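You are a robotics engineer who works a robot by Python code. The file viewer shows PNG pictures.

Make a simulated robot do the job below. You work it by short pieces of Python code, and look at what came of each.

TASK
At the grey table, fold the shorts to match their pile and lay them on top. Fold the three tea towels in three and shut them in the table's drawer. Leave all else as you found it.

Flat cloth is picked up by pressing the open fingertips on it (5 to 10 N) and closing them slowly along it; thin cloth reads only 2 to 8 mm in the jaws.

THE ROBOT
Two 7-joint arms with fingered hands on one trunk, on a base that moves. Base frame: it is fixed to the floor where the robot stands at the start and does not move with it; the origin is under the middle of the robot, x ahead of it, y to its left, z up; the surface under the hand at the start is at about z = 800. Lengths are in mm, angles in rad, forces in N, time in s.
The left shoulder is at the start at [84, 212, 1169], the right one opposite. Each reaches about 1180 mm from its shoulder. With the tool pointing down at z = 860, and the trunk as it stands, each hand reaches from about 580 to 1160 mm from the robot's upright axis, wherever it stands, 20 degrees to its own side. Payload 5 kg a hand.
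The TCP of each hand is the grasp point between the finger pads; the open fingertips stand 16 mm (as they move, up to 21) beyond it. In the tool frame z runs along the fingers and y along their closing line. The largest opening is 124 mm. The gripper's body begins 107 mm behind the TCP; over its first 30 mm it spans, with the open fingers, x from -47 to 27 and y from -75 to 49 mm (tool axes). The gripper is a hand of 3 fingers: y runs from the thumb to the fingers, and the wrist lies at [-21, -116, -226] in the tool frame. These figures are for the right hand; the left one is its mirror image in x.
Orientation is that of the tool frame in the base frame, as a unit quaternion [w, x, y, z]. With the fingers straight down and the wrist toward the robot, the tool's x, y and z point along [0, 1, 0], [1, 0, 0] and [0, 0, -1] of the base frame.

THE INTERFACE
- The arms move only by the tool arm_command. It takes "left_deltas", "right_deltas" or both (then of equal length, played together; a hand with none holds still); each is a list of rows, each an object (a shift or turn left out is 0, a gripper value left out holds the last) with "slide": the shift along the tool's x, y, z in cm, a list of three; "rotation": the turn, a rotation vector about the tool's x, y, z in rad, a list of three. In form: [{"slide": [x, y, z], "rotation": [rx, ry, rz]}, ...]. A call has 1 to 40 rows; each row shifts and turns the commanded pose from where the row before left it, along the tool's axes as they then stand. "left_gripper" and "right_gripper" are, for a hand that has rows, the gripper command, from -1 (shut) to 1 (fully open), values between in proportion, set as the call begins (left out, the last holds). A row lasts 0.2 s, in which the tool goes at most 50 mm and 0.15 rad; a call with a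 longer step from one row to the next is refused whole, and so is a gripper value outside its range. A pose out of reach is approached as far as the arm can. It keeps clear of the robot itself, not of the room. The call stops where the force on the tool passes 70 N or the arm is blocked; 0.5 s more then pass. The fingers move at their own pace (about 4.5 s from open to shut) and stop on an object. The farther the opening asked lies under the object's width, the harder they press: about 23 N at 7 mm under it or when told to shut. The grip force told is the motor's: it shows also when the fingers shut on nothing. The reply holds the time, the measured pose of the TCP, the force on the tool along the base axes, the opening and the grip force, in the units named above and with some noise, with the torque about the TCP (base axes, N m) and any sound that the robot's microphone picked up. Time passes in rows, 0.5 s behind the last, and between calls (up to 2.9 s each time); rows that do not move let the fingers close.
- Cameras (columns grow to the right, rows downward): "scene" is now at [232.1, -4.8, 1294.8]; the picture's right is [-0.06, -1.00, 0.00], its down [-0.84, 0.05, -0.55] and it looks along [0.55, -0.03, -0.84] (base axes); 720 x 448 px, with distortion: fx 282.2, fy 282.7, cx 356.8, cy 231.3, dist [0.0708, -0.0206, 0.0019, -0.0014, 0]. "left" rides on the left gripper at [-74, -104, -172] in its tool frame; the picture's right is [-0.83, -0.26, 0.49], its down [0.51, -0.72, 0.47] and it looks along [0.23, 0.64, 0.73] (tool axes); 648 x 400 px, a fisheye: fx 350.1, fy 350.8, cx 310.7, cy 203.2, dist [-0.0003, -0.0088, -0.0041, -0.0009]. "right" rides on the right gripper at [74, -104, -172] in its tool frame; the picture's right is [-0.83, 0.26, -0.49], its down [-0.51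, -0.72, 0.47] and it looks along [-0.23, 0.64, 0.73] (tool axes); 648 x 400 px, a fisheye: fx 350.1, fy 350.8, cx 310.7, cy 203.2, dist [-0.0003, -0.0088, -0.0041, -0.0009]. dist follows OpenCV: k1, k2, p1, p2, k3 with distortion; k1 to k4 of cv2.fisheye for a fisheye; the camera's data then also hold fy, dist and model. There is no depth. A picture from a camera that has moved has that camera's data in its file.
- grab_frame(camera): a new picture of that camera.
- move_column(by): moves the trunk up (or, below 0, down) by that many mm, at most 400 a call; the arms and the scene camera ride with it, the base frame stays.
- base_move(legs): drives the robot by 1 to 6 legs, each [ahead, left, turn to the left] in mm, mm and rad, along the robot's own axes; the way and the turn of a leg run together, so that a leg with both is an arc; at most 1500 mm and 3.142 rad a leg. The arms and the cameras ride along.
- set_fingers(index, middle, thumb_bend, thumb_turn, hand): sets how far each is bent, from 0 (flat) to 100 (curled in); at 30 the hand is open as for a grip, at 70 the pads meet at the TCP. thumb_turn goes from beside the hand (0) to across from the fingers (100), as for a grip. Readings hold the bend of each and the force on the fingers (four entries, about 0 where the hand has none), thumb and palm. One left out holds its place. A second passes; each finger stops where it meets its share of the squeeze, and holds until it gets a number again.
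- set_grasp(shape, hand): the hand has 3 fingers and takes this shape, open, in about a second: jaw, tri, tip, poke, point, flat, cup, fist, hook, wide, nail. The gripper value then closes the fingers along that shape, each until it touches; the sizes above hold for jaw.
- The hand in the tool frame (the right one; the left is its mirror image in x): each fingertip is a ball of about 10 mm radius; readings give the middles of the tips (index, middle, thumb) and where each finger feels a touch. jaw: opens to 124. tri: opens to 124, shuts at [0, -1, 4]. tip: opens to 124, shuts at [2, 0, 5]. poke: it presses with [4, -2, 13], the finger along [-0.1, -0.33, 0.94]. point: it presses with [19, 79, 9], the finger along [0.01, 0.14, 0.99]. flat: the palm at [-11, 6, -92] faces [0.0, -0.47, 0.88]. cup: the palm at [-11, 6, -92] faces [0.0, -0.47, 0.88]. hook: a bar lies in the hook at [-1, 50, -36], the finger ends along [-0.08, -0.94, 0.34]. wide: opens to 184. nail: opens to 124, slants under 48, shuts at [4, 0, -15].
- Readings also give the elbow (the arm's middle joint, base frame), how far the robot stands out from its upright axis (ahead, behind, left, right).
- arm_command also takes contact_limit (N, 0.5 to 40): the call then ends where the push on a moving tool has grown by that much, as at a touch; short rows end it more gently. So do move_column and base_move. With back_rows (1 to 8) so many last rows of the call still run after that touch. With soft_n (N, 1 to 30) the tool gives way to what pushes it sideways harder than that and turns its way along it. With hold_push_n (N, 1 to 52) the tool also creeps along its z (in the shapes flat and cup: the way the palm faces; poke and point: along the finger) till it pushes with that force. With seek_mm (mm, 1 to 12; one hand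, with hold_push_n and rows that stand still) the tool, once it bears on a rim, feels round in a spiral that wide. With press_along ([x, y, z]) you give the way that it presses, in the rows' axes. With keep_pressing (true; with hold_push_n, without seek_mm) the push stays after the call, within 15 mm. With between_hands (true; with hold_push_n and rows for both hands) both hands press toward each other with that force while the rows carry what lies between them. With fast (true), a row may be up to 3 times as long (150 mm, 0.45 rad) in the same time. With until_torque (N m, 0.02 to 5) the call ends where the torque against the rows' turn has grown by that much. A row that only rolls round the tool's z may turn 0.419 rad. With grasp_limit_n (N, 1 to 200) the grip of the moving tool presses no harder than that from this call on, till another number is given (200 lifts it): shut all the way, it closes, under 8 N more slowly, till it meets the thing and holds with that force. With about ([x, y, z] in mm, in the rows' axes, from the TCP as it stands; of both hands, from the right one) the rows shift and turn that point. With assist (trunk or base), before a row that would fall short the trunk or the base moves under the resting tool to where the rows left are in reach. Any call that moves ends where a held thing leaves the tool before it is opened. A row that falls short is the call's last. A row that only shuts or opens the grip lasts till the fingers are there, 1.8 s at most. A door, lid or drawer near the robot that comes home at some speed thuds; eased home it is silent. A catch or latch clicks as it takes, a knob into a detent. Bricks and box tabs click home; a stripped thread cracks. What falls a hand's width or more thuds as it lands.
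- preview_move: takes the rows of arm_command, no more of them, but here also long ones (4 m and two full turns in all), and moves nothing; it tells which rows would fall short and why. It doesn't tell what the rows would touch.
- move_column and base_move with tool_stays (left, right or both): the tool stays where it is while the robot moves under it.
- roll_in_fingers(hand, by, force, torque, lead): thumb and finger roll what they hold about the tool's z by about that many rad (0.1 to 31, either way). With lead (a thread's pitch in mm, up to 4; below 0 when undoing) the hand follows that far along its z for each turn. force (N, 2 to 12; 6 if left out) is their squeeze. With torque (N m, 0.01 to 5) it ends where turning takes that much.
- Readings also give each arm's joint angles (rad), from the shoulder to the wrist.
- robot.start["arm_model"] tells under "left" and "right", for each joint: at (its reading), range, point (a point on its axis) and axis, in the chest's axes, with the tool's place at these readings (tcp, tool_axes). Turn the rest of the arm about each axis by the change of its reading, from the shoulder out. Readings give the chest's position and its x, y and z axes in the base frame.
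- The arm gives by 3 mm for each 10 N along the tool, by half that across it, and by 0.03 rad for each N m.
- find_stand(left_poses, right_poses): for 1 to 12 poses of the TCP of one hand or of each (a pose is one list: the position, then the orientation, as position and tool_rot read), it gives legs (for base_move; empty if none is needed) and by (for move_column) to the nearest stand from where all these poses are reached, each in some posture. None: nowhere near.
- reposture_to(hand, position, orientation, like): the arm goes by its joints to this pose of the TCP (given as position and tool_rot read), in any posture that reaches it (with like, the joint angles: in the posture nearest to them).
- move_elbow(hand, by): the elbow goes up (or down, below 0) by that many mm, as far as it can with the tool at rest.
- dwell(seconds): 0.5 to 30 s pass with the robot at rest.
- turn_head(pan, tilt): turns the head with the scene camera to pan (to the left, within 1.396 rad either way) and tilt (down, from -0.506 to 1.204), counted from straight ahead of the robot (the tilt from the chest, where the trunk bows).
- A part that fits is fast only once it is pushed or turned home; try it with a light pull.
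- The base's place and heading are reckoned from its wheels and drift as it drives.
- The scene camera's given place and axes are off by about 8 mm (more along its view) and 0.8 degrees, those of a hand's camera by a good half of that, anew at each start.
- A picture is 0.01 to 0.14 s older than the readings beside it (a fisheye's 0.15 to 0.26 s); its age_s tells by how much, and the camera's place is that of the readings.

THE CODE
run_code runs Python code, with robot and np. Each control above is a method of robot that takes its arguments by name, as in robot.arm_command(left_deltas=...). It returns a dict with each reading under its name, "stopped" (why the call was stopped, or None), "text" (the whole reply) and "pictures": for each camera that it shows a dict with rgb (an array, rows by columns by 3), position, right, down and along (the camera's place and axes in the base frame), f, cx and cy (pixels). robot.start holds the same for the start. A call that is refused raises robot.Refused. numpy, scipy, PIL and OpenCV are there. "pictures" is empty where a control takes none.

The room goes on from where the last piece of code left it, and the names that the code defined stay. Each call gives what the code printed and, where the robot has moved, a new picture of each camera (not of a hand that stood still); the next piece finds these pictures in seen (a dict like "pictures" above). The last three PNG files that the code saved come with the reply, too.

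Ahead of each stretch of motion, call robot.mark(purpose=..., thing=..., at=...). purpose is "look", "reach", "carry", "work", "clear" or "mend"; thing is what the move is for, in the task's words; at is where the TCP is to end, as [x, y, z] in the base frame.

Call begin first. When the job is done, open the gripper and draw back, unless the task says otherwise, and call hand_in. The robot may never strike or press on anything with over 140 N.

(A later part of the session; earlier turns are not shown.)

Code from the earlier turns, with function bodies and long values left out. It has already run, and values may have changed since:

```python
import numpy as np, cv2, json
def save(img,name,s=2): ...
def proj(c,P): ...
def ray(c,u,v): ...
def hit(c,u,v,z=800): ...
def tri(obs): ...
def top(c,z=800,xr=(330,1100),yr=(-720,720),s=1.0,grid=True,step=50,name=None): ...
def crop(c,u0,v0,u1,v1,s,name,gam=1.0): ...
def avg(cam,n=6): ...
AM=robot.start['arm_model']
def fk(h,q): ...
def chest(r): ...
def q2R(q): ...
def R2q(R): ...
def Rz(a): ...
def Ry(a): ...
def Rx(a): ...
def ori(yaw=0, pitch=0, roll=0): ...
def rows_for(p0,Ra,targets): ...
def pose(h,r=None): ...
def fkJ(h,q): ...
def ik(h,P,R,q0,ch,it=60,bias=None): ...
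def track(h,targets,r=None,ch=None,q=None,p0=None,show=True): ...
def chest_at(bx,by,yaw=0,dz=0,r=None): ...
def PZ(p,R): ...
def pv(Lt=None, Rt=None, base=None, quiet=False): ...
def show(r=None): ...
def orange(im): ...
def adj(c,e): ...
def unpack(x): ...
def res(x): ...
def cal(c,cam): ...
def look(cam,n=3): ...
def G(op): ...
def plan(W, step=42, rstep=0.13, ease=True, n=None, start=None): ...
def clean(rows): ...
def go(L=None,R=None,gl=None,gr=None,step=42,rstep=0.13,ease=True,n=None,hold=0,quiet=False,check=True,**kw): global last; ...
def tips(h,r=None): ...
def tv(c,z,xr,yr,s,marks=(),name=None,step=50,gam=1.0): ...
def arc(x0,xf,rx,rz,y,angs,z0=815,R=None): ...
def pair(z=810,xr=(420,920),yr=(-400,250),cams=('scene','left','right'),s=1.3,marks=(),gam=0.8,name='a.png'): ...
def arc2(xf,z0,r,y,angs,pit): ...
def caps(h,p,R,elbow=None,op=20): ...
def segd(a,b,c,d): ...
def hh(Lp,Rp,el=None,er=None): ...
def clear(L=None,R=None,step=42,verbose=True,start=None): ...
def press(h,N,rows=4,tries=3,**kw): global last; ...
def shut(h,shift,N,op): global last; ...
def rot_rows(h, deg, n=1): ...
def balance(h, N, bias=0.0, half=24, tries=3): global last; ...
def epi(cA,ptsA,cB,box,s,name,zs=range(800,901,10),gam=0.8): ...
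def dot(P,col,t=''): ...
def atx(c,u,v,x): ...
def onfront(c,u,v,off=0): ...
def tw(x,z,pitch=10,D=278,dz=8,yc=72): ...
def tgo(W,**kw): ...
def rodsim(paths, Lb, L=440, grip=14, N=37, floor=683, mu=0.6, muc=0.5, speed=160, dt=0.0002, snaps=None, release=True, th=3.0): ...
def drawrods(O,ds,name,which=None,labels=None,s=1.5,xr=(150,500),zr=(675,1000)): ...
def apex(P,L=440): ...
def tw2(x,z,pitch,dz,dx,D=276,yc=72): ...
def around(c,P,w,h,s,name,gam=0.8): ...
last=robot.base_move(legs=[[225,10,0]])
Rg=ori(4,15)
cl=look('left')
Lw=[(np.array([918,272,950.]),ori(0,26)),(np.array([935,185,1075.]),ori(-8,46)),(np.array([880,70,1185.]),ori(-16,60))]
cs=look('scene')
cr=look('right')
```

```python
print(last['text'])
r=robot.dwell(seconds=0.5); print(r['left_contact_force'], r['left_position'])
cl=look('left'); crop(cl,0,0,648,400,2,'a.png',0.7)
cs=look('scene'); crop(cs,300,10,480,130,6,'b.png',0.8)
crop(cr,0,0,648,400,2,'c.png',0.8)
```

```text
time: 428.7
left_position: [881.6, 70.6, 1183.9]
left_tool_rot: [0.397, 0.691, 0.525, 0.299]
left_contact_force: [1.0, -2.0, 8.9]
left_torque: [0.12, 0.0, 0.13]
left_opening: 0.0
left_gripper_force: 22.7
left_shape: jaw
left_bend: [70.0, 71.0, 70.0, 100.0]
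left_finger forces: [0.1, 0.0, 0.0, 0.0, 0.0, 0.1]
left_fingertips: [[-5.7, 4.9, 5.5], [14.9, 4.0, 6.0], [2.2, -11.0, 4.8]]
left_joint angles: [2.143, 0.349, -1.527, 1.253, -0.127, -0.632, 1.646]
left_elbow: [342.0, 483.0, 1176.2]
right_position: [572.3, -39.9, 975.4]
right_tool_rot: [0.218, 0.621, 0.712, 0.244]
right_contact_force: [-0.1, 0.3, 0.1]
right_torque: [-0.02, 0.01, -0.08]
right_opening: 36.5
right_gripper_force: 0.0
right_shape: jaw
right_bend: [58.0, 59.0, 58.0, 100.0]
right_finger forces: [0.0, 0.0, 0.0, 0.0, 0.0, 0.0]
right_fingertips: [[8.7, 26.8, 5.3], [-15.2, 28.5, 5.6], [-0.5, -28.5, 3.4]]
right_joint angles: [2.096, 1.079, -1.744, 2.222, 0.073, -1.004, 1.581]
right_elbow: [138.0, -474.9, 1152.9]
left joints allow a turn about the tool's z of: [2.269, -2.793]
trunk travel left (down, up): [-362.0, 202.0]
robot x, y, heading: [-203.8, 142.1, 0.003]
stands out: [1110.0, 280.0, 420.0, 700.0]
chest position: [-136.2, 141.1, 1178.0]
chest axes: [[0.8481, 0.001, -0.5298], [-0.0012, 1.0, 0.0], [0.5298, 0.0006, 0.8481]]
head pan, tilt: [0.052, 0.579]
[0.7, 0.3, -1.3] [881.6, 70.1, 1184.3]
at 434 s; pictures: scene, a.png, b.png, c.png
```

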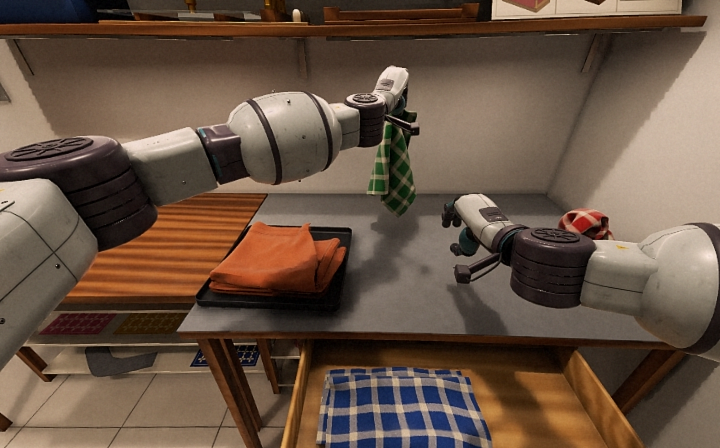

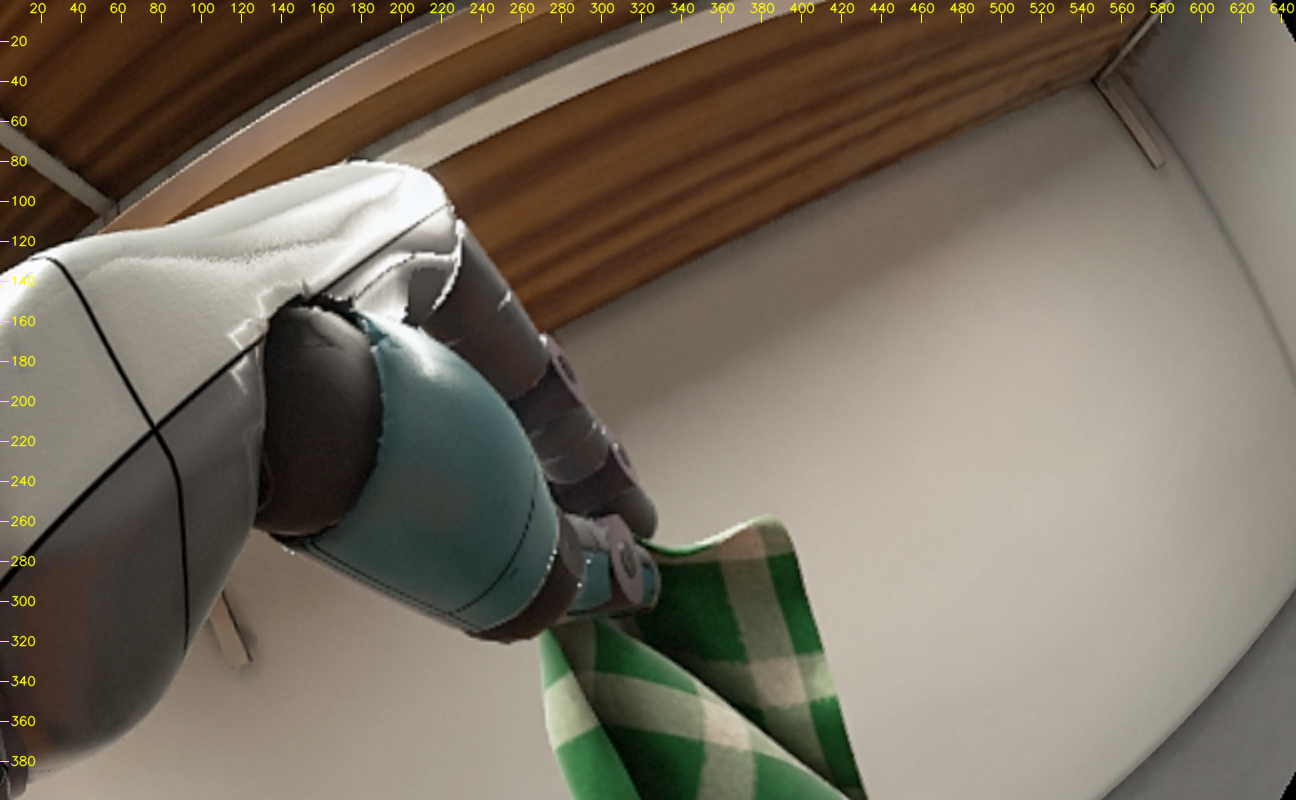

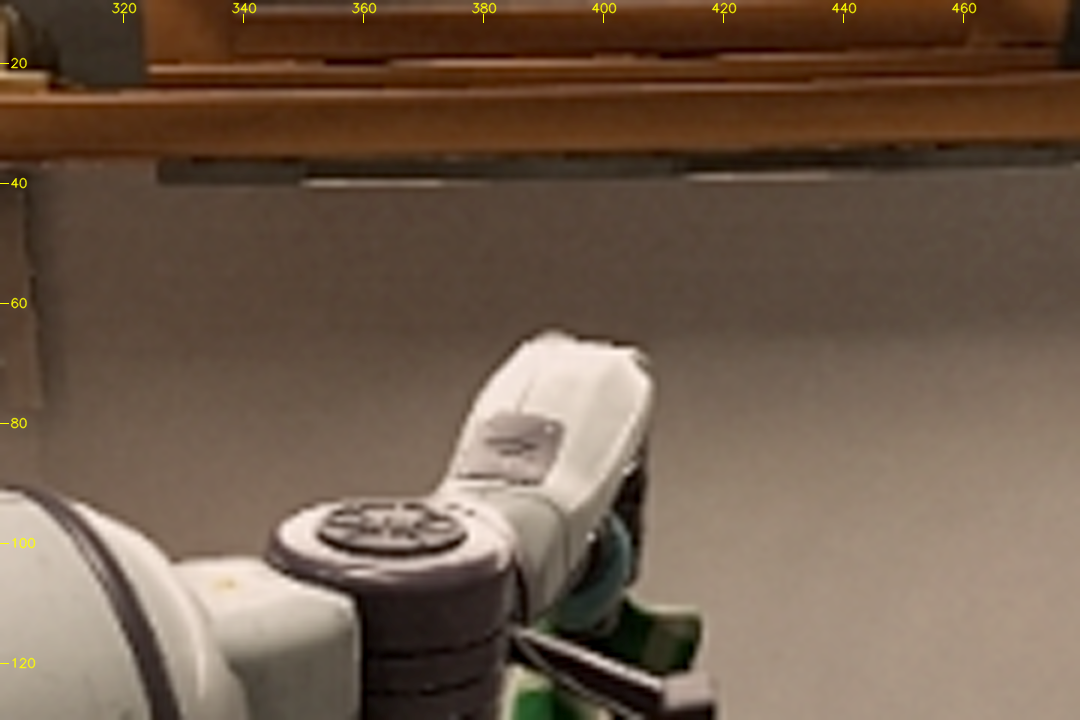

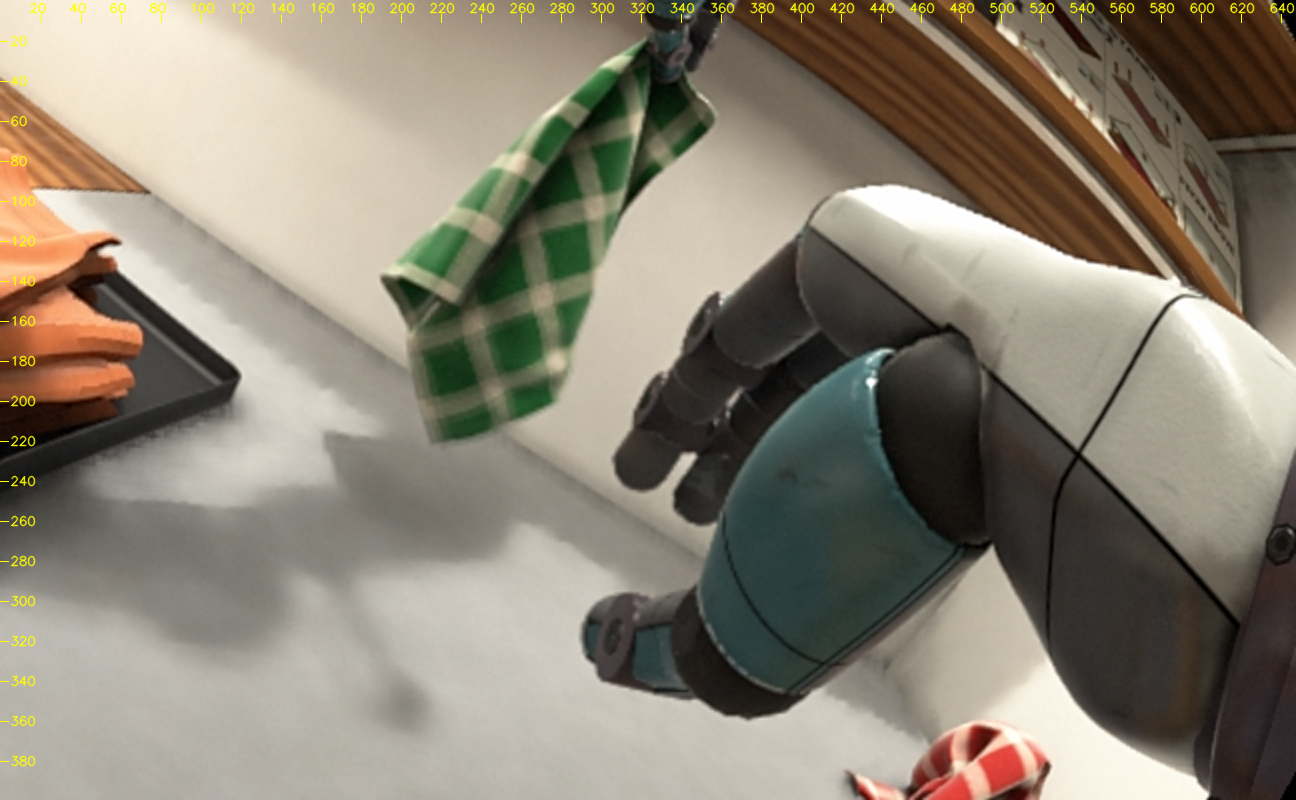

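```python
cr=look('right',5); cs=look('scene',5)
crop(cr,170,90,330,240,7,'a.png',0.9); crop(cs,355,140,430,225,12,'b.png',0.7)
print(AM['right']['range'])
for yaw in (-40,-20,0,20):
  for roll in (100,115,130):
    for P in ([400,100,1080],):
        R=ori(yaw,0,roll); 
        ch=chest(last); ch=(ch[0]+[-227,-13,0],ch[1])
        q,e,pts=ik('right',P,R,np.array(last['right_joint angles']),ch,it=200)
        print(yaw,roll,q.round(2),round(e,1),'elbow',pts[3].round(),'wrist',pts[5].round())
```

```text
[[-1.15192, 2.96706], [-0.40143, 2.56563], [-2.56563, 2.56563], [0.03491, 2.51327], [-2.86234, 2.86234], [-2.00713, 2.00713], [-3.00197, 3.00197]]
-40 100 [ 1.3  0.7 -0.9  2.  -0.4 -0.9  3. ] 0.0 elbow [ -54. -356.  901.] wrist [ 171.    7. 1020.]
-40 115 [ 1.   0.3 -0.6  1.9 -0.8 -0.5  3. ] 0.1 elbow [-119. -231.  771.] wrist [186.  25. 965.]
-40 130 [ 0.8 -0.2 -0.1  1.8 -1.1  0.   3. ] 0.3 elbow [-187.   12.  725.] wrist [209.  53. 919.]
-20 100 [ 1.4  0.8 -0.9  1.9 -0.3 -0.4  3. ] 0.0 elbow [ -66. -396.  935.] wrist [ 216.  -66. 1020.]
-20 115 [ 1.1  0.5 -0.6  1.9 -0.5 -0.2  3. ] 0.0 elbow [-106. -295.  810.] wrist [224. -44. 965.]
-20 130 [ 0.9  0.2 -0.3  1.8 -0.6  0.1  3. ] 0.1 elbow [-142. -151.  738.] wrist [237. -10. 919.]
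0 100 [ 1.6  0.8 -1.2  1.7  0.6  0.1  2.4] 0.0 elbow [ -40. -421. 1017.] wrist [ 284. -118. 1020.]
0 115 [ 1.3  0.7 -0.9  1.7  0.4  0.2  2.5] 0.0 elbow [ -60. -368.  908.] wrist [284. -95. 965.]
0 130 [ 1.1  0.5 -0.6  1.6  0.2  0.3  2.6] 0.0 elbow [ -82. -289.  823.] wrist [284. -59. 919.]
20 100 [ 2.4  0.6 -2.3  1.5  1.1  0.9  2.3] 0.0 elbow [  45. -349. 1247.] wrist [ 366. -145. 1020.]
20 115 [ 2.1  0.7 -2.   1.5  1.1  0.9  2.4] 0.0 elbow [  40. -368. 1154.] wrist [ 358. -123.  965.]
20 130 [ 1.8  0.7 -1.6  1.5  1.   0.9  2.5] 0.0 elbow [  25. -365. 1052.] wrist [346. -89. 919.]
at 434 s; pictures: a.png, b.png
```

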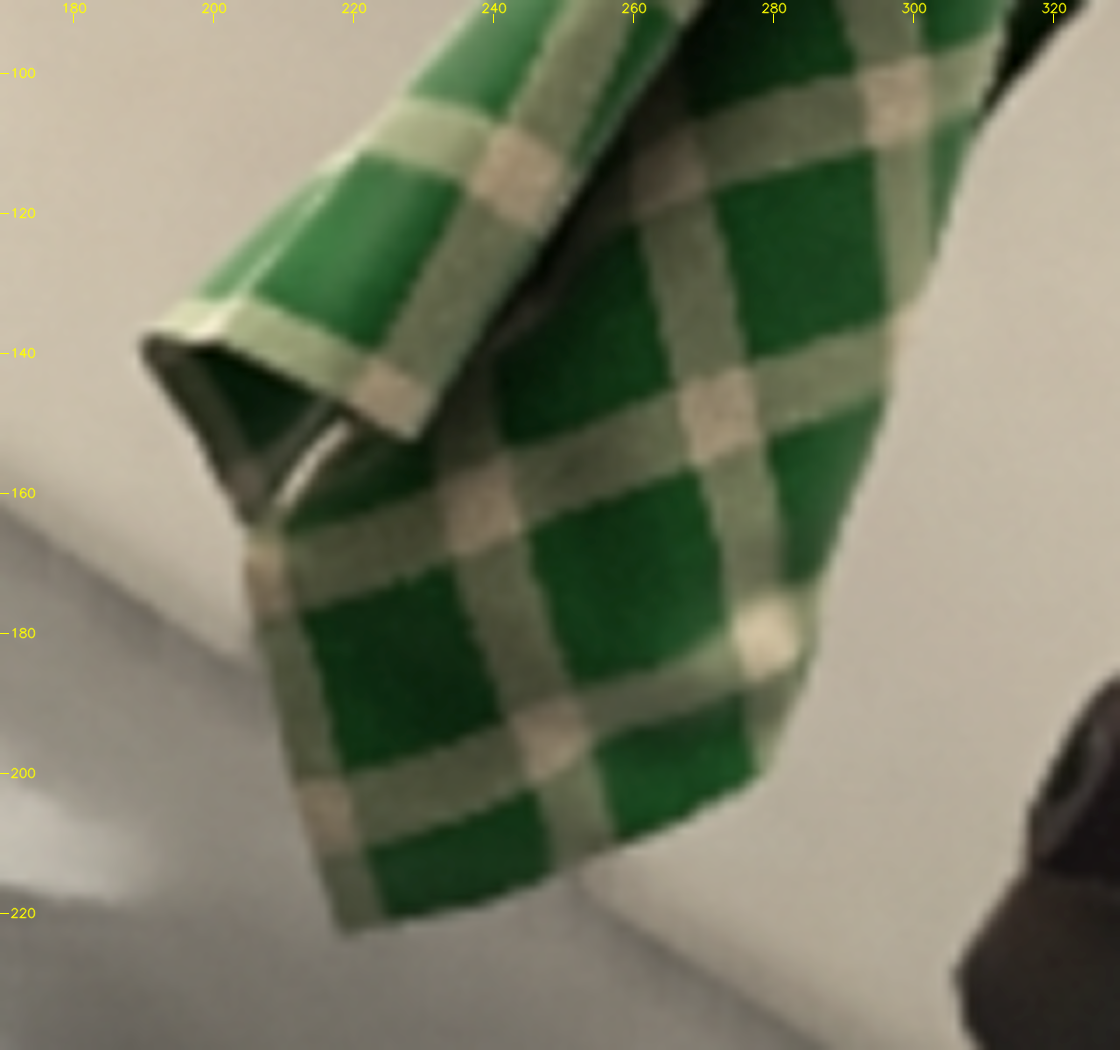

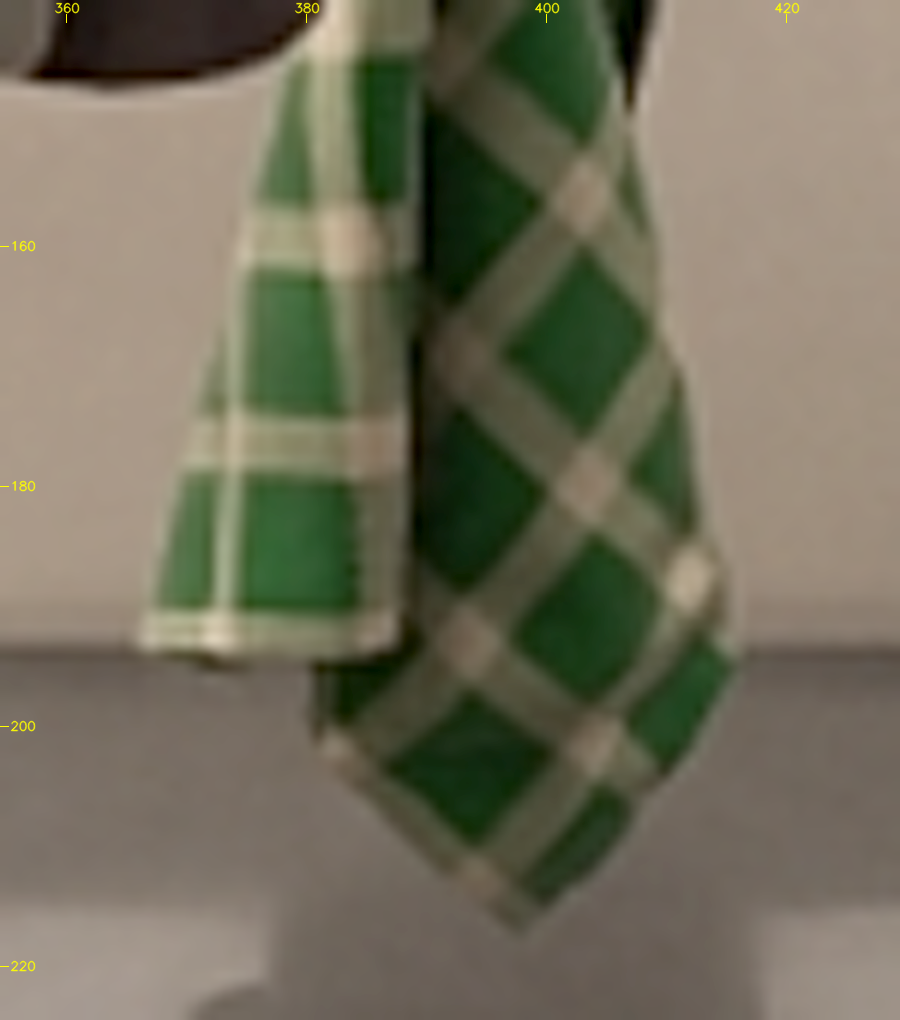

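```python
F={'tip':((218.5,222.5),(397.5,216.5)),'A':((216,206),(394,212.5)),'B':((248,195),(404,201.5)),'C':((238,162),(393,193)),'D':((207,171),(382.5,201.5)),'E':((272,148),(403.3,179.7)),'F':((279,181),(412,187.5)),'G':((265,114),(392.7,169)),'H':((297,104),(403,156)),'fold':((228,151),(388,193)),'fold2':((190,138),(366.5,193))}
PF={}
for k,(a,b) in F.items():
    PF[k],e=tri([(cr,*a),(cs,*b)]); print(k,PF[k].round(),e)
for a,b in ('AB','BC','CD','AD','CE','BF','CG','EH','GH'): print(a,b,np.linalg.norm(PF[a]-PF[b]).round(1))
print(pose('left')[0])
```

```text
tip [860.  55. 859.] [1.0, 1.0]
A [843.  69. 884.] [0.5, 0.5]
B [850.  39. 921.] [0.0, 0.0]
C [844.  75. 954.] [0.9, 0.9]
D [853. 107. 917.] [0.9, 0.9]
E [851.  46. 994.] [0.8, 0.8]
F [879.  14. 956.] [0.7, 0.7]
G [ 850.   80. 1028.] [1.2, 1.2]
H [ 860.   52. 1063.] [1.2, 1.2]
fold [825.  92. 962.] [0.9, 0.9]
fold2 [866. 158. 941.] [0.3, 0.3]
A B 47.8
B C 48.8
C D 49.1
A D 51.6
C E 50.4
B F 52.3
C G 74.9
E H 69.9
G H 46.4
[ 881.6   70.6 1183.9]
at 434 s; pictures: none, as the robot has not moved
```

```python
def simarm(h,W,base=None,q0=None,start=None,step=42):
    ch=chest(last); bx,by,_=last['robot x, y, heading']; off=np.zeros(3) if base is None else np.array([base[0]-bx,base[1]-by,0.])
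    ch=(ch[0]+off,ch[1]); q=np.array(q0 if q0 is not None else last[h+'_joint angles']); p,R=pose(h); st=start or (p+off,R)
    for w in W:
        rows,T=plan({h:[w]},step,start={h:st}); em=0; ymin=1e9; 
        for P in T[h]:
            q,e,pts=ik(h,*P,q,ch,it=40); em=max(em,e); ymin=min(ymin,pts[3][1])
        print(h,np.round(w[0]),'q',np.array2string(q,precision=2),'err',round(em,1),'elbow',pts[3].round(),'ymin',round(ymin)); st=(np.array(w[0],float),w[1])
    return q
np.set_printoptions(precision=2,suppress=True,linewidth=160)
B=(-431,135)
simarm('right',[([380,20,1030],ori(2,15,70)),([403,60,1070],ori(0,0,125)),([403,115,1105],ori(0,0,125)),([390,70,1220],ori(5,5,60)),([360,50,1300],ori(15,5,0)),([350,60,1320],ori(45,0,-90)),([380,-66,1180],ori(2,10,0))],B)
simarm('left',[([430,130,1420],ori(-16,60)),([430,300,1330],ori(-16,50,-20)),([400,260,1150],ori(10,25,-60)),([300,110,1040],ori(45,0,-90)),([350,60,1040],ori(45,0,-90)),([380,210,1180],ori(2,10,0))],B)
```

```text
right [ 380   20 1030] q [ 2.13  1.04 -1.81  1.8   0.69  0.18  1.95] err 0.3 elbow [ -75. -473. 1158.] ymin -495
right [ 403   60 1070] q [ 1.64  0.83 -1.4   1.64  1.22  0.65  1.98] err 0.0 elbow [ -34. -406. 1009.] ymin -472
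right [ 403  115 1105] q [ 1.64  0.76 -1.34  1.68  1.33  0.55  1.83] err 0.0 elbow [ -13. -380. 1001.] ymin -394
right [ 390   70 1220] q [ 2.94  0.74 -2.43  1.74  0.27  0.25  2.93] err 0.2 elbow [ -72. -384. 1414.] ymin -439
right [ 360   50 1300] q [ 2.94  0.55 -2.18  1.32 -0.65  0.99  2.97] err 108.6 elbow [ -38. -302. 1459.] ymin -384
right [ 350   60 1320] q [ 2.35  0.55 -1.39  2.07 -2.83  1.69  2.97] err 113.2 elbow [  69. -297. 1266.] ymin -305
right [ 380  -66 1180] q [ 1.57  0.07  0.09  1.86 -2.83  1.98  2.97] err 58.4 elbow [  77. -116.  945.] ymin -295
left [ 430  130 1420] q [ 2.53  0.67 -1.5   1.84  0.4  -0.94  1.4 ] err 0.0 elbow [  18.  614. 1326.] ymin 487
left [ 430  300 1330] q [ 2.57  1.03 -1.7   1.81  1.   -0.31  1.05] err 0.1 elbow [ -95.  738. 1281.] ymin 628
left [ 400  260 1150] q [ 1.99  1.07 -1.36  1.95  0.64 -0.35  1.81] err 0.0 elbow [ -89.  750. 1139.] ymin 740
left [ 300  110 1040] q [ 1.2   0.55 -0.95  2.26 -0.43 -1.21  2.65] err 0.1 elbow [-76. 571. 842.] ymin 571
left [ 350   60 1040] q [ 1.27  0.43 -0.97  2.1  -0.44 -1.18  2.64] err 0.0 elbow [-38. 517. 842.] ymin 517
left [ 380  210 1180] q [ 2.18  0.62 -1.17  1.82  0.95 -1.64  1.08] err 0.0 elbow [  61.  596. 1202.] ymin 528
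at 434 s; pictures: none, as the robot has not moved
```

```python
B=(-431,135,0)
for yaw,roll in ((0,125),(-10,120),(-20,115),(-10,105),(0,105)):
    print('==',yaw,roll)
    a=[([380,20,1050],ori(yaw,15,65)),([403,60,1090],ori(yaw,0,roll)),([403,115,1125],ori(yaw,0,roll))]
    pv(Rt=a,base=B)
    for mid in ([([390,70,1220],ori(yaw,5,60)),([360,50,1300],ori(15,5,0))],[([390,70,1220],ori(-30,30,70)),([360,50,1300],ori(-10,50,0))]):
        pv(Rt=a+mid+[([350,60,1320],ori(45,0,-90)),([380,-66,1180],ori(2,10,0))],base=B)
```

```text
== 0 125
(-431, 135, 0) every row is in reach
(-431, 135, 0) right hand would fall short: row 4 (row 4: the arm would meet the other arm; short by 71.0 mm and 0.768 rad; another posture of the arm reaches the last pose; with assist the robot looks for a place from which the rows are in reach)
(-431, 135, 0) every row is in reach
== -10 120
(-431, 135, 0) every row is in reach
(-431, 135, 0) every row is in reach
(-431, 135, 0) every row is in reach
== -20 115
(-431, 135, 0) every row is in reach
(-431, 135, 0) every row is in reach
(-431, 135, 0) every row is in reach
== -10 105
(-431, 135, 0) every row is in reach
(-431, 135, 0) every row is in reach
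(-431, 135, 0) every row is in reach
== 0 105
(-431, 135, 0) every row is in reach
(-431, 135, 0) right hand would fall short: row 4, 5, 6, 7 (row 4: the arm would meet the other arm; short by 79.0 mm and 0.593 rad; another posture of the arm reaches the last pose; with assist the robot looks for a place from which the rows are in reach)
(-431, 135, 0) every row is in reach
at 434 s; pictures: scene
```

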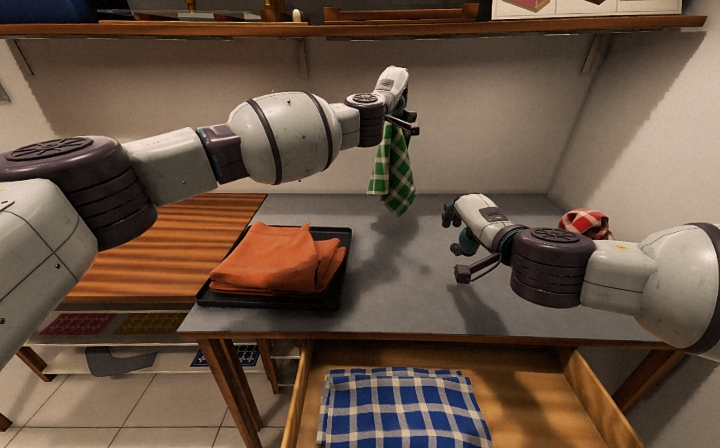

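```python
robot.mark(purpose='carry',thing='green tea towel',at=[430,135,1420])
last=robot.base_move(legs=[[-227,-8,0]]); show()
Rc1=ori(-12,0,118)
Lw=[(np.array([585,115,1335.]),ori(-19,60)),(np.array([430,135,1420.]),ori(-22,60))]
Rw=[(np.array([365,-10,1020.]),ori(-8,22,55)),(np.array([385,45,1078.]),Rc1)]
m=clear(Lw,Rw)
if not last['stopped'] and m>50:
    go(L=Lw,R=Rw,gr=G(40))
```

```text
t 436.2 stopped None base [-430.2, 129.4, 0.005] chest [-361.9, 130.9, 1178.0] out [1110.0, 280.0, 420.0, 700.0]
  left [656.0, 62.3, 1184.1] F [0.9, 0.2, -1.2] open 0.0 gf 23.2 ff [0.0, 0.0, 0.0, 0.0, 0.0, 0.0] elbow [114.9, 474.0, 1174.0] q [2.14, 0.349, -1.522, 1.251, -0.14, -0.627, 1.651]
  right [346.9, -48.1, 975.0] F [-0.1, 0.4, 0.1] open 36.5 gf 0.1 ff [0.0, 0.0, 0.0, 0.1, 0.0, 0.0] elbow [-87.0, -485.0, 1152.9] q [2.096, 1.079, -1.745, 2.222, 0.073, -1.004, 1.581]
hand-hand min (145, 'cam/palm') at row 1 of 18 end (298, 'thumb/fingers')
rows 18
t 441.1 stopped None base [-430.3, 129.4, 0.005] chest [-362.4, 131.0, 1177.7] out [890.0, 280.0, 580.0, 570.0]
  left [429.7, 135.1, 1420.7] F [0.8, 0.3, -1.2] open 0.0 gf 22.9 ff [0.0, 0.0, 0.0, 0.0, 0.0, 0.1] elbow [-1.9, 630.1, 1336.9] q [2.587, 0.716, -1.578, 1.834, 0.433, -0.764, 1.426]
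  right [384.2, 44.2, 1077.9] F [-0.4, 0.2, 0.2] open 40.2 gf 0.0 ff [0.0, 0.0, 0.1, 0.0, 0.0, 0.1] elbow [-129.1, -342.1, 828.2] q [1.047, 0.616, -0.522, 1.836, 0.159, 0.056, 2.531]
  >> ["left joints allow a turn about the tool's z of: [0.698, -2.269]", "right joints allow a turn about the tool's z of: [0.698, -6.283]"]
at 441 s; pictures: scene, right, left
```

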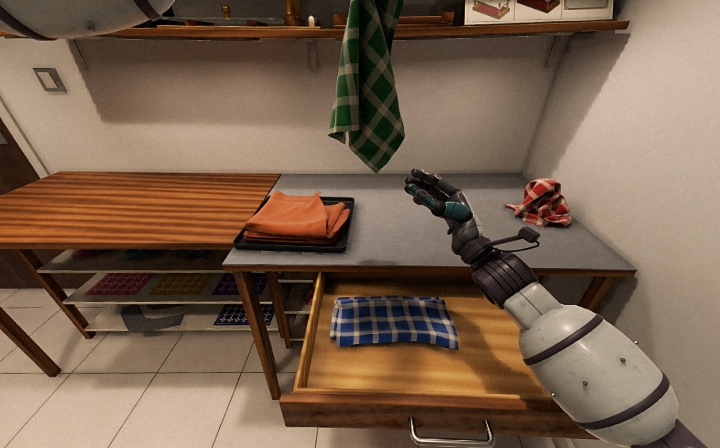

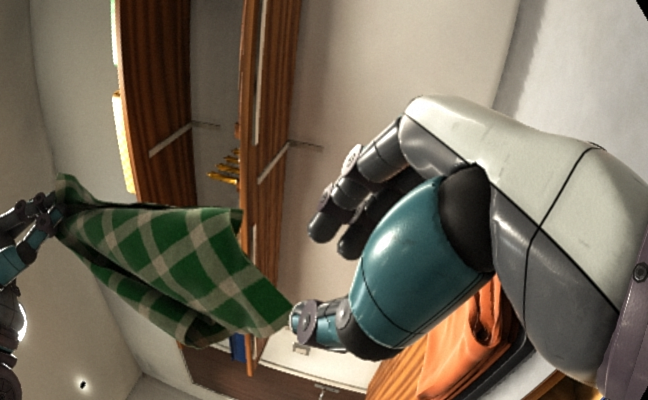

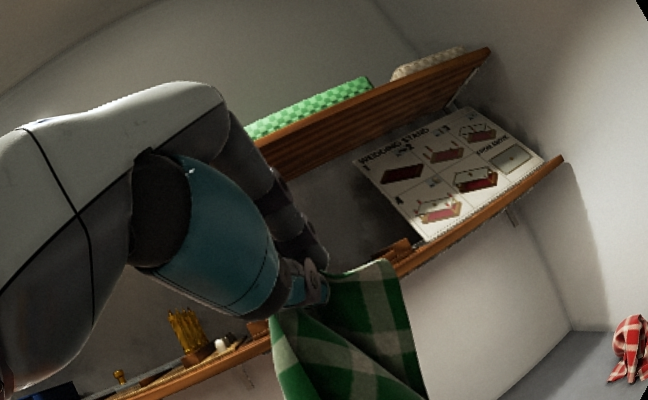

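```python
cr=look('right',5); cs=look('scene',5)
crop(cr,170,190,360,370,6,'a.png',0.7); crop(cs,325,90,455,215,8.5,'b.png',0.7)
for t in tips('right'): print(np.round(t),proj(cs,t),proj(cr,t))
```

```text
[ 412.   39. 1088.] [414.81 177.18] [315.27 234.36]
[ 416.   49. 1067.] [408.86 185.35] [344.33 249.88]
[ 355.   53. 1080.] [410.48 191.75] [302.52 318.81]
at 446 s; pictures: a.png, b.png
```

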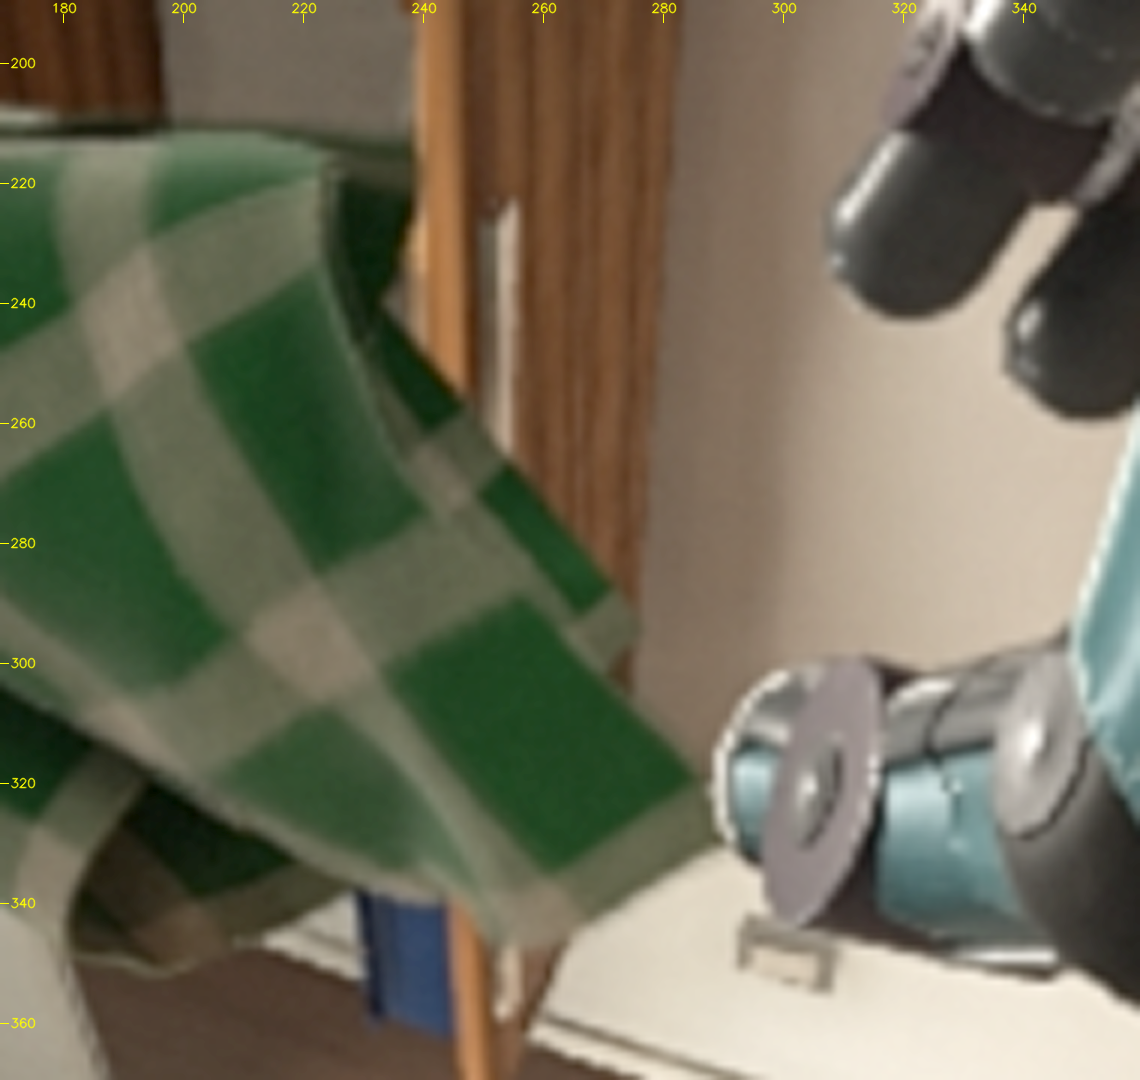

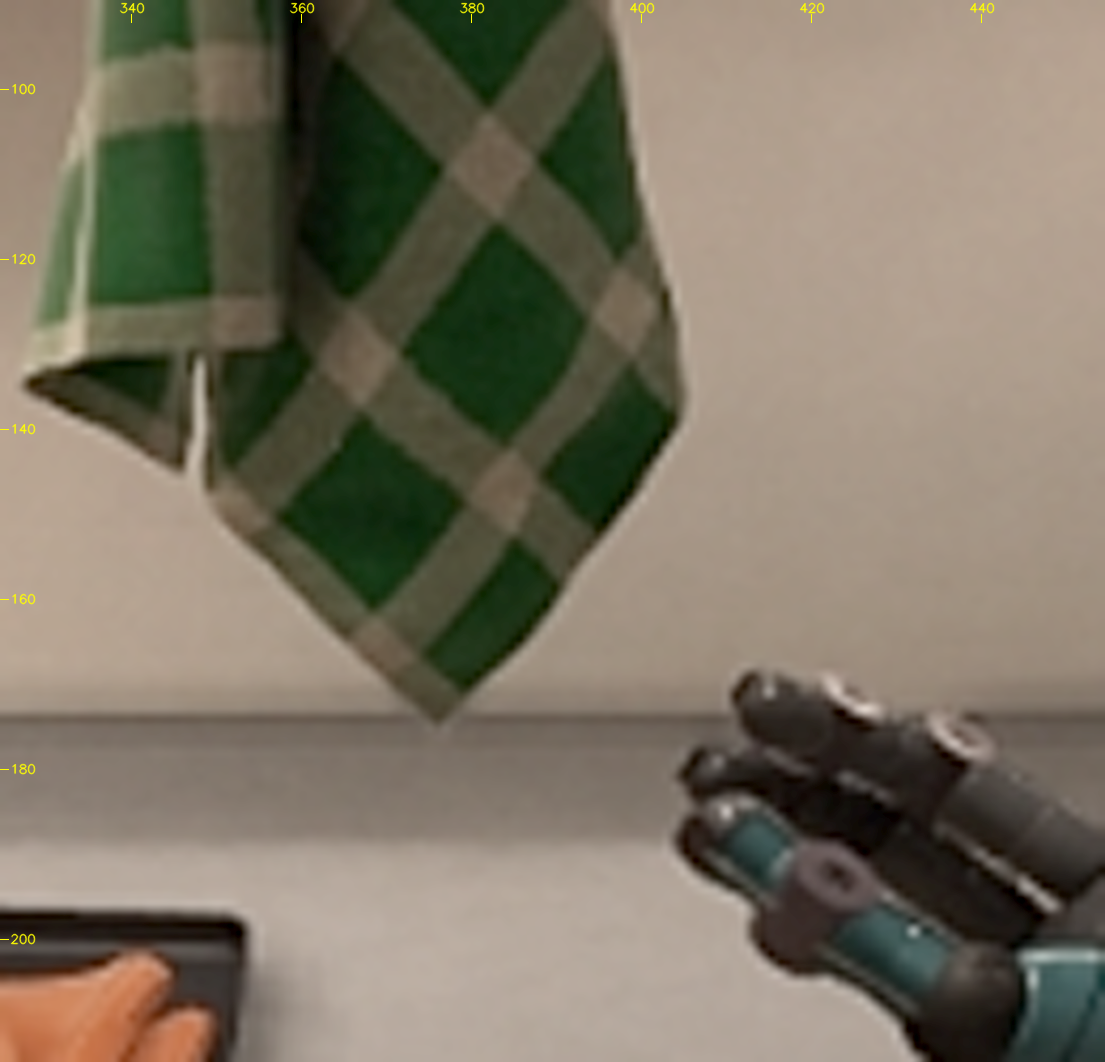

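```python
off=np.array([1,4.7])
F={'tip':((292,327),(376,174.5)),'A':((257,341),(369,166)),'B':((221,296),(383.5,147.5)),'Be':((248,282),(392,155)),'F':((191,243),(398,126)),'C':((190,310),(366.5,131.5))}
p,R=pose('right')
for k,(a,b) in F.items():
    PF[k],e=tri([(cr,*a),(cs,*(np.array(b)+off))]); print(k,PF[k].round(),e,'tool',(R.T@(PF[k]-p)).round())
ul=PF['A']-PF['tip']; us=PF['Be']-PF['tip']; print(np.linalg.norm(ul),np.linalg.norm(us)); ul/=np.linalg.norm(ul); us/=np.linalg.norm(us)
n=np.cross(ul,us); n/=np.linalg.norm(n); print('long',R.T@ul,'short',R.T@us,'normal',n,R.T@n)
```

```text
tip [ 390.  122. 1092.] [0.4, 0.4] tool [-24. -10.  75.]
A [ 376.  137. 1116.] [0.8, 0.8] tool [ -8. -27.  97.]
B [ 389.  108. 1151.] [1.1, 1.1] tool [35. -8. 91.]
Be [ 398.   90. 1132.] [0.2, 0.2] tool [25.  4. 67.]
F [ 411.   81. 1187.] [0.1, 0.1] tool [77. 19. 88.]
C [ 386.  143. 1184.] [1.7, 1.7] tool [ 48. -18. 135.]
31.91599927061615 51.51836911300769
long [ 0.51 -0.52  0.69] short [ 0.95  0.28 -0.15] normal [0.86 0.46 0.2 ] [-0.12  0.75  0.65]
at 446 s; pictures: none, as the robot has not moved
```

```python
pl,Rl=pose('left')
Pp=PF['tip']+18*ul+20*us
Pp2=pl+Rz(-25)@(Pp-pl); Rc1=ori(-10,0,118)
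print(Pp2.round())
robot.mark(purpose='reach',thing='green tea towel',at=Pp2.round().tolist())
go(L=[(np.array([430,135,1420.]),ori(-47,60))],R=[(Pp2-52*Rc1[:,2],Rc1)],rstep=0.08)
cr=look('right',5); cs=look('scene',5)
crop(cr,170,190,360,370,6,'a.png',0.7); crop(cs,315,90,445,215,8.5,'b.png',0.7)
for t in tips('right'): print(np.round(t),proj(cs,t),proj(cr,t))
```

```text
[ 382.  138. 1121.]
rows 7
t 447.8 stopped None base [-430.3, 129.5, 0.005] chest [-362.5, 131.2, 1177.7] out [890.0, 280.0, 610.0, 550.0]
  left [429.6, 135.9, 1419.3] F [0.3, 0.6, -0.8] open 0.0 gf 22.8 ff [0.1, 0.0, 0.0, 0.0, 0.0, 0.0] elbow [-28.9, 649.9, 1353.9] q [2.681, 0.766, -1.777, 1.665, 0.737, -0.07, 1.234]
  right [374.5, 94.1, 1097.1] F [-0.1, 0.2, 0.1] open 40.2 gf 0.1 ff [0.0, 0.0, 0.1, 0.0, 0.0, 0.0] elbow [-109.0, -320.9, 826.1] q [1.089, 0.569, -0.567, 1.871, 0.171, -0.016, 2.508]
  >> ["left joints allow a turn about the tool's z of: [6.283, -2.793]", "right joints allow a turn about the tool's z of: [0.698, -6.283]"]
[ 403.   90. 1107.] [392.35 170.27] [314.66 235.34]
[ 406.  100. 1086.] [386.77 178.91] [343.74 250.75]
[ 345.  102. 1099.] [387.28 184.62] [301.92 319.84]
at 448 s; pictures: scene, right, left, a.png, b.png
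```

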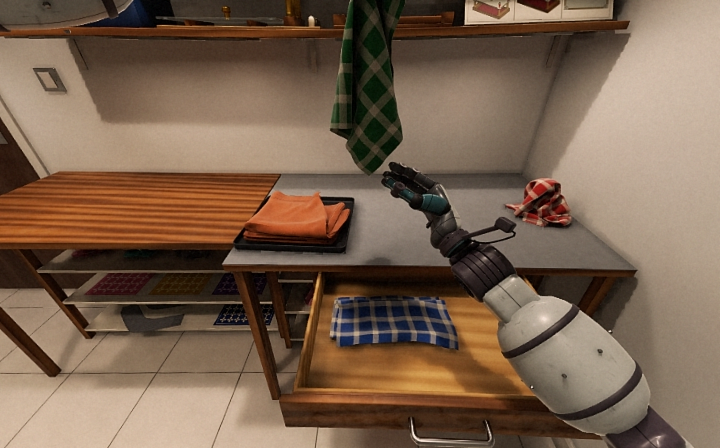

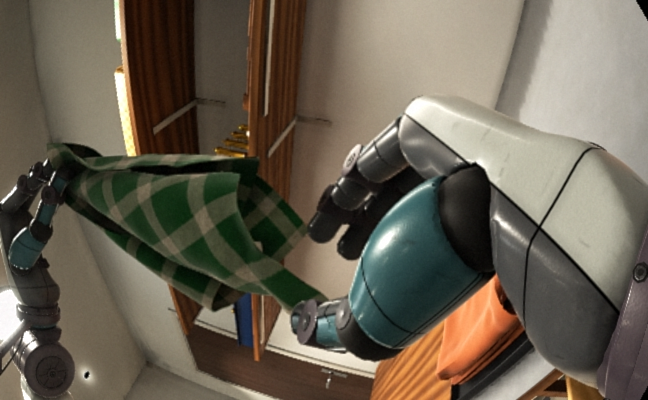

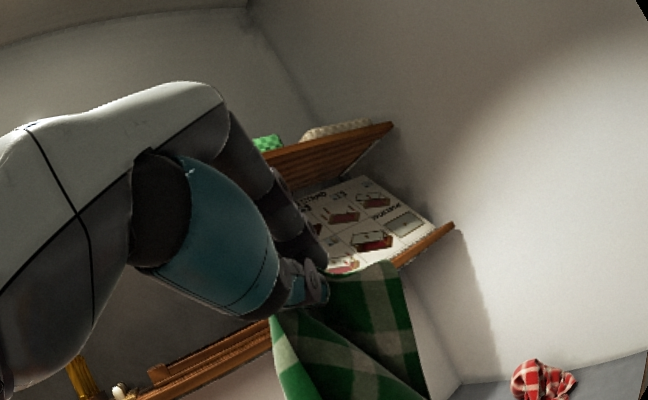

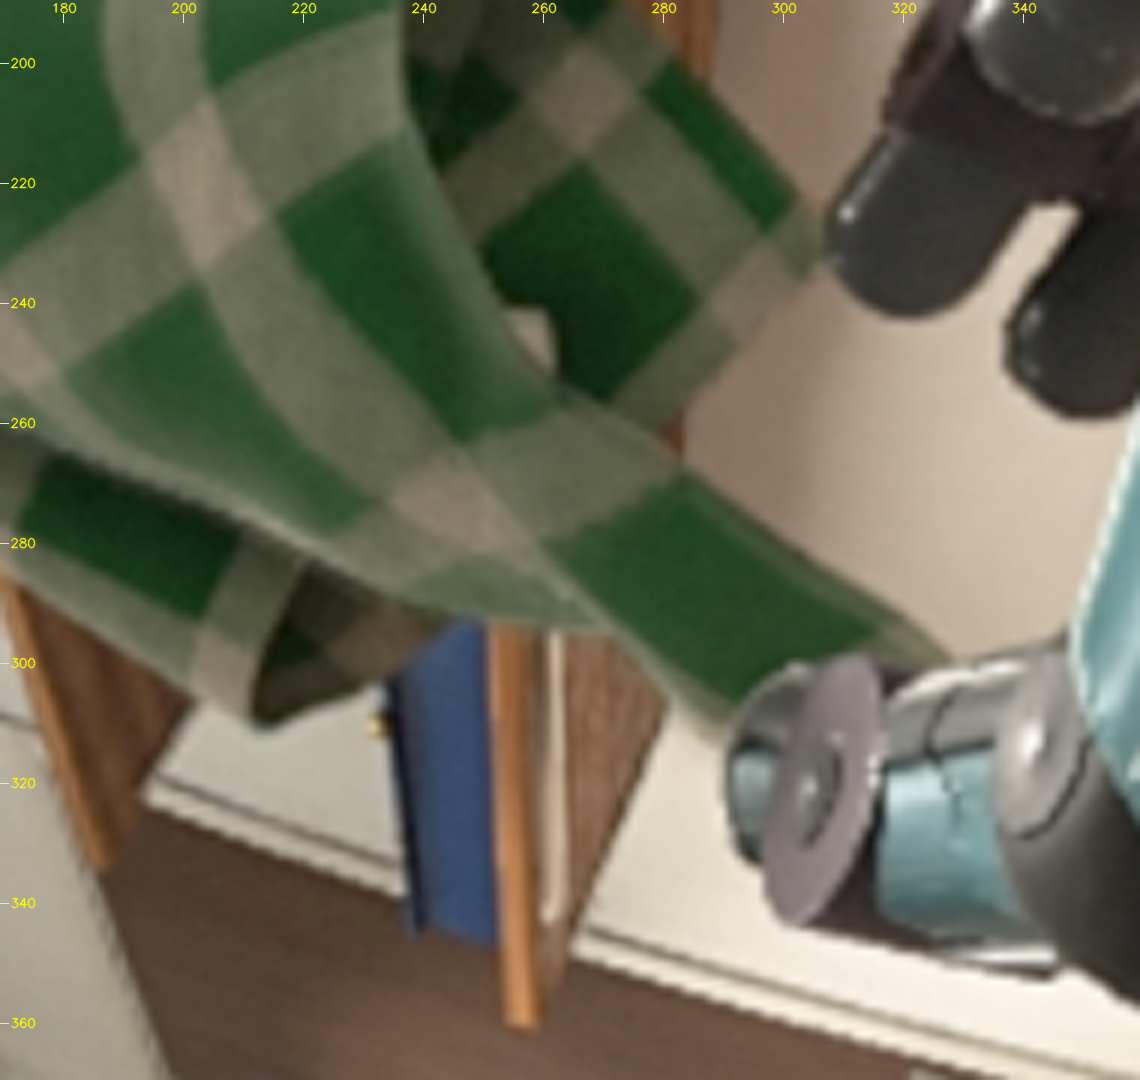

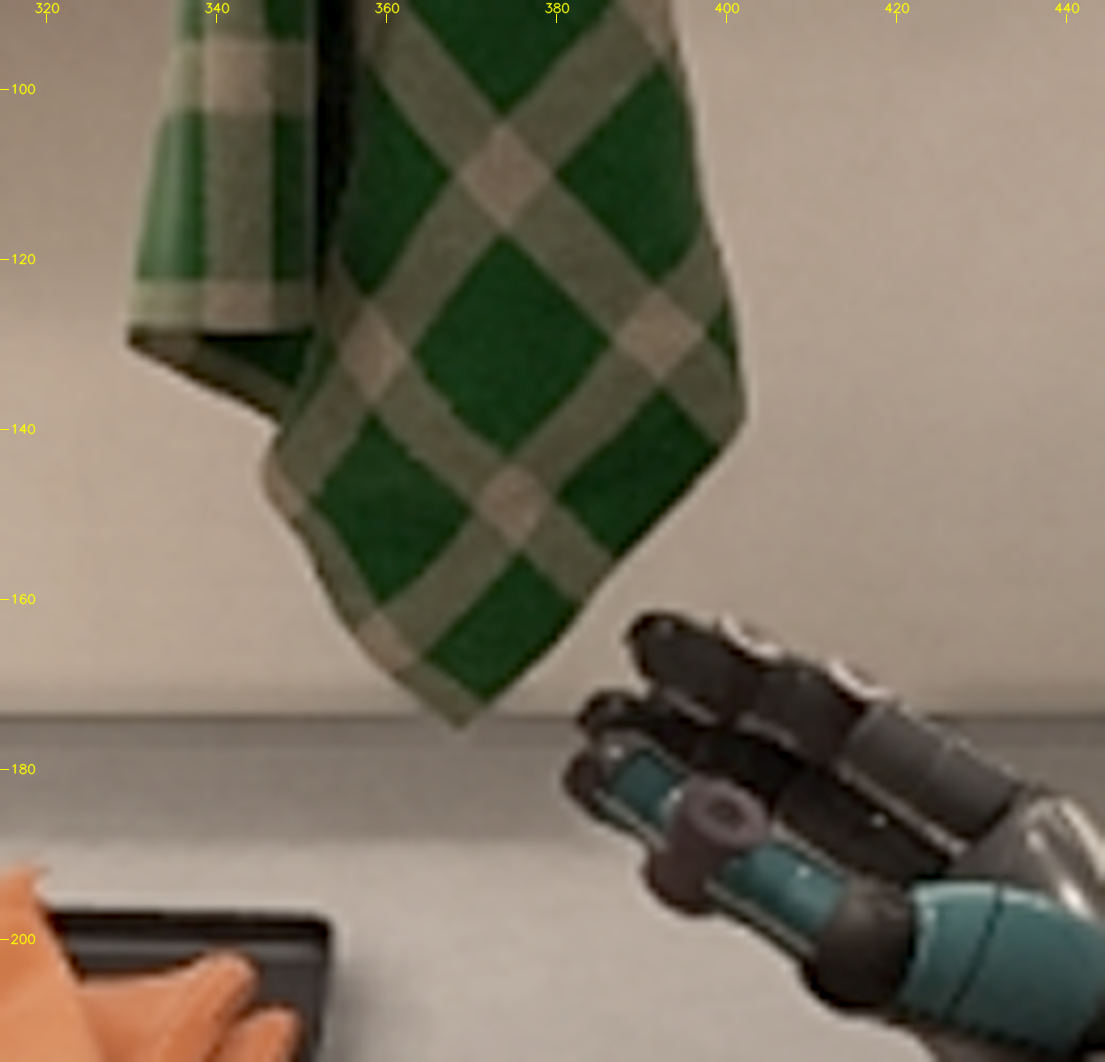

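```python
off=np.array([0.7,4.3])
F={'tip2':((318,293),(371.5,172)),'A':((286,305),(359.5,165.5)),'B':((247,274),(375,148.5)),'Be':((274,261),(384.5,157.5)),'F':((204,221),(392,128.5))}
p,R=pose('right')
for k,(a,b) in F.items():
    PF[k],e=tri([(cr,*a),(cs,*(np.array(b)+off))]); print(k,PF[k].round(),e,'tool',(R.T@(PF[k]-p)).round())
ul=PF['B']-PF['Be']; us=PF['Be']-PF['tip2']; ul/=np.linalg.norm(ul); us/=np.linalg.norm(us)
Pp=PF['tip2']+12*us+18*ul; print(Pp.round(),(R.T@(Pp-p)).round(),R.T@ul,R.T@us)
```

```text
tip2 [ 390.  133. 1097.] [0.6, 0.6] tool [-19.   8.  36.]
A [ 386.  157. 1117.] [3.2, 3.2] tool [-12.   0.  66.]
B [ 385.  127. 1150.] [0.3, 0.3] tool [31.  4. 55.]
Be [ 387.  107. 1130.] [0.6, 0.6] tool [23. 10. 28.]
F [ 395.   95. 1186.] [0.5, 0.5] tool [77. 20. 45.]
[ 387.  138. 1119.] [-2.  5. 51.] [ 0.29 -0.21  0.93] [ 0.98  0.05 -0.18]
at 448 s; pictures: none, as the robot has not moved
```

```python
T1=p+R@np.array([-1,4,50.])
go(R=[(T1,Rc1)],n=4,quiet=True)
go(R=[(T1+2*Rc1[:,2],Rc1)],gr=-1,n=6,hold=4)
cr=look('right',3); cs=look('scene',3)
crop(cr,190,170,380,350,6,'a.png',0.7); crop(cs,315,90,445,215,8.5,'b.png',0.7)
```

```text
rows 10
t 454.3 stopped None base [-430.3, 129.4, 0.005] chest [-362.6, 131.1, 1177.7] out [890.0, 280.0, 610.0, 510.0]
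  left [429.4, 135.4, 1419.6] F [0.3, 0.5, -0.8] open 0.0 gf 22.7 ff [0.1, 0.1, 0.1, 0.1, 0.0, 0.1] elbow [-28.9, 650.1, 1354.7] q [2.681, 0.766, -1.778, 1.665, 0.737, -0.07, 1.234]
  right [387.7, 139.1, 1120.1] F [-0.4, 0.2, 0.2] open 0.0 gf 22.9 ff [0.0, 0.0, 0.0, 0.0, 0.0, 0.0] elbow [-78.1, -282.0, 822.9] q [1.147, 0.476, -0.592, 1.847, 0.168, -0.082, 2.473]
  >> ["right joints allow a turn about the tool's z of: [0.873, -6.283]"]
at 454 s; pictures: scene, right, a.png, b.png
```

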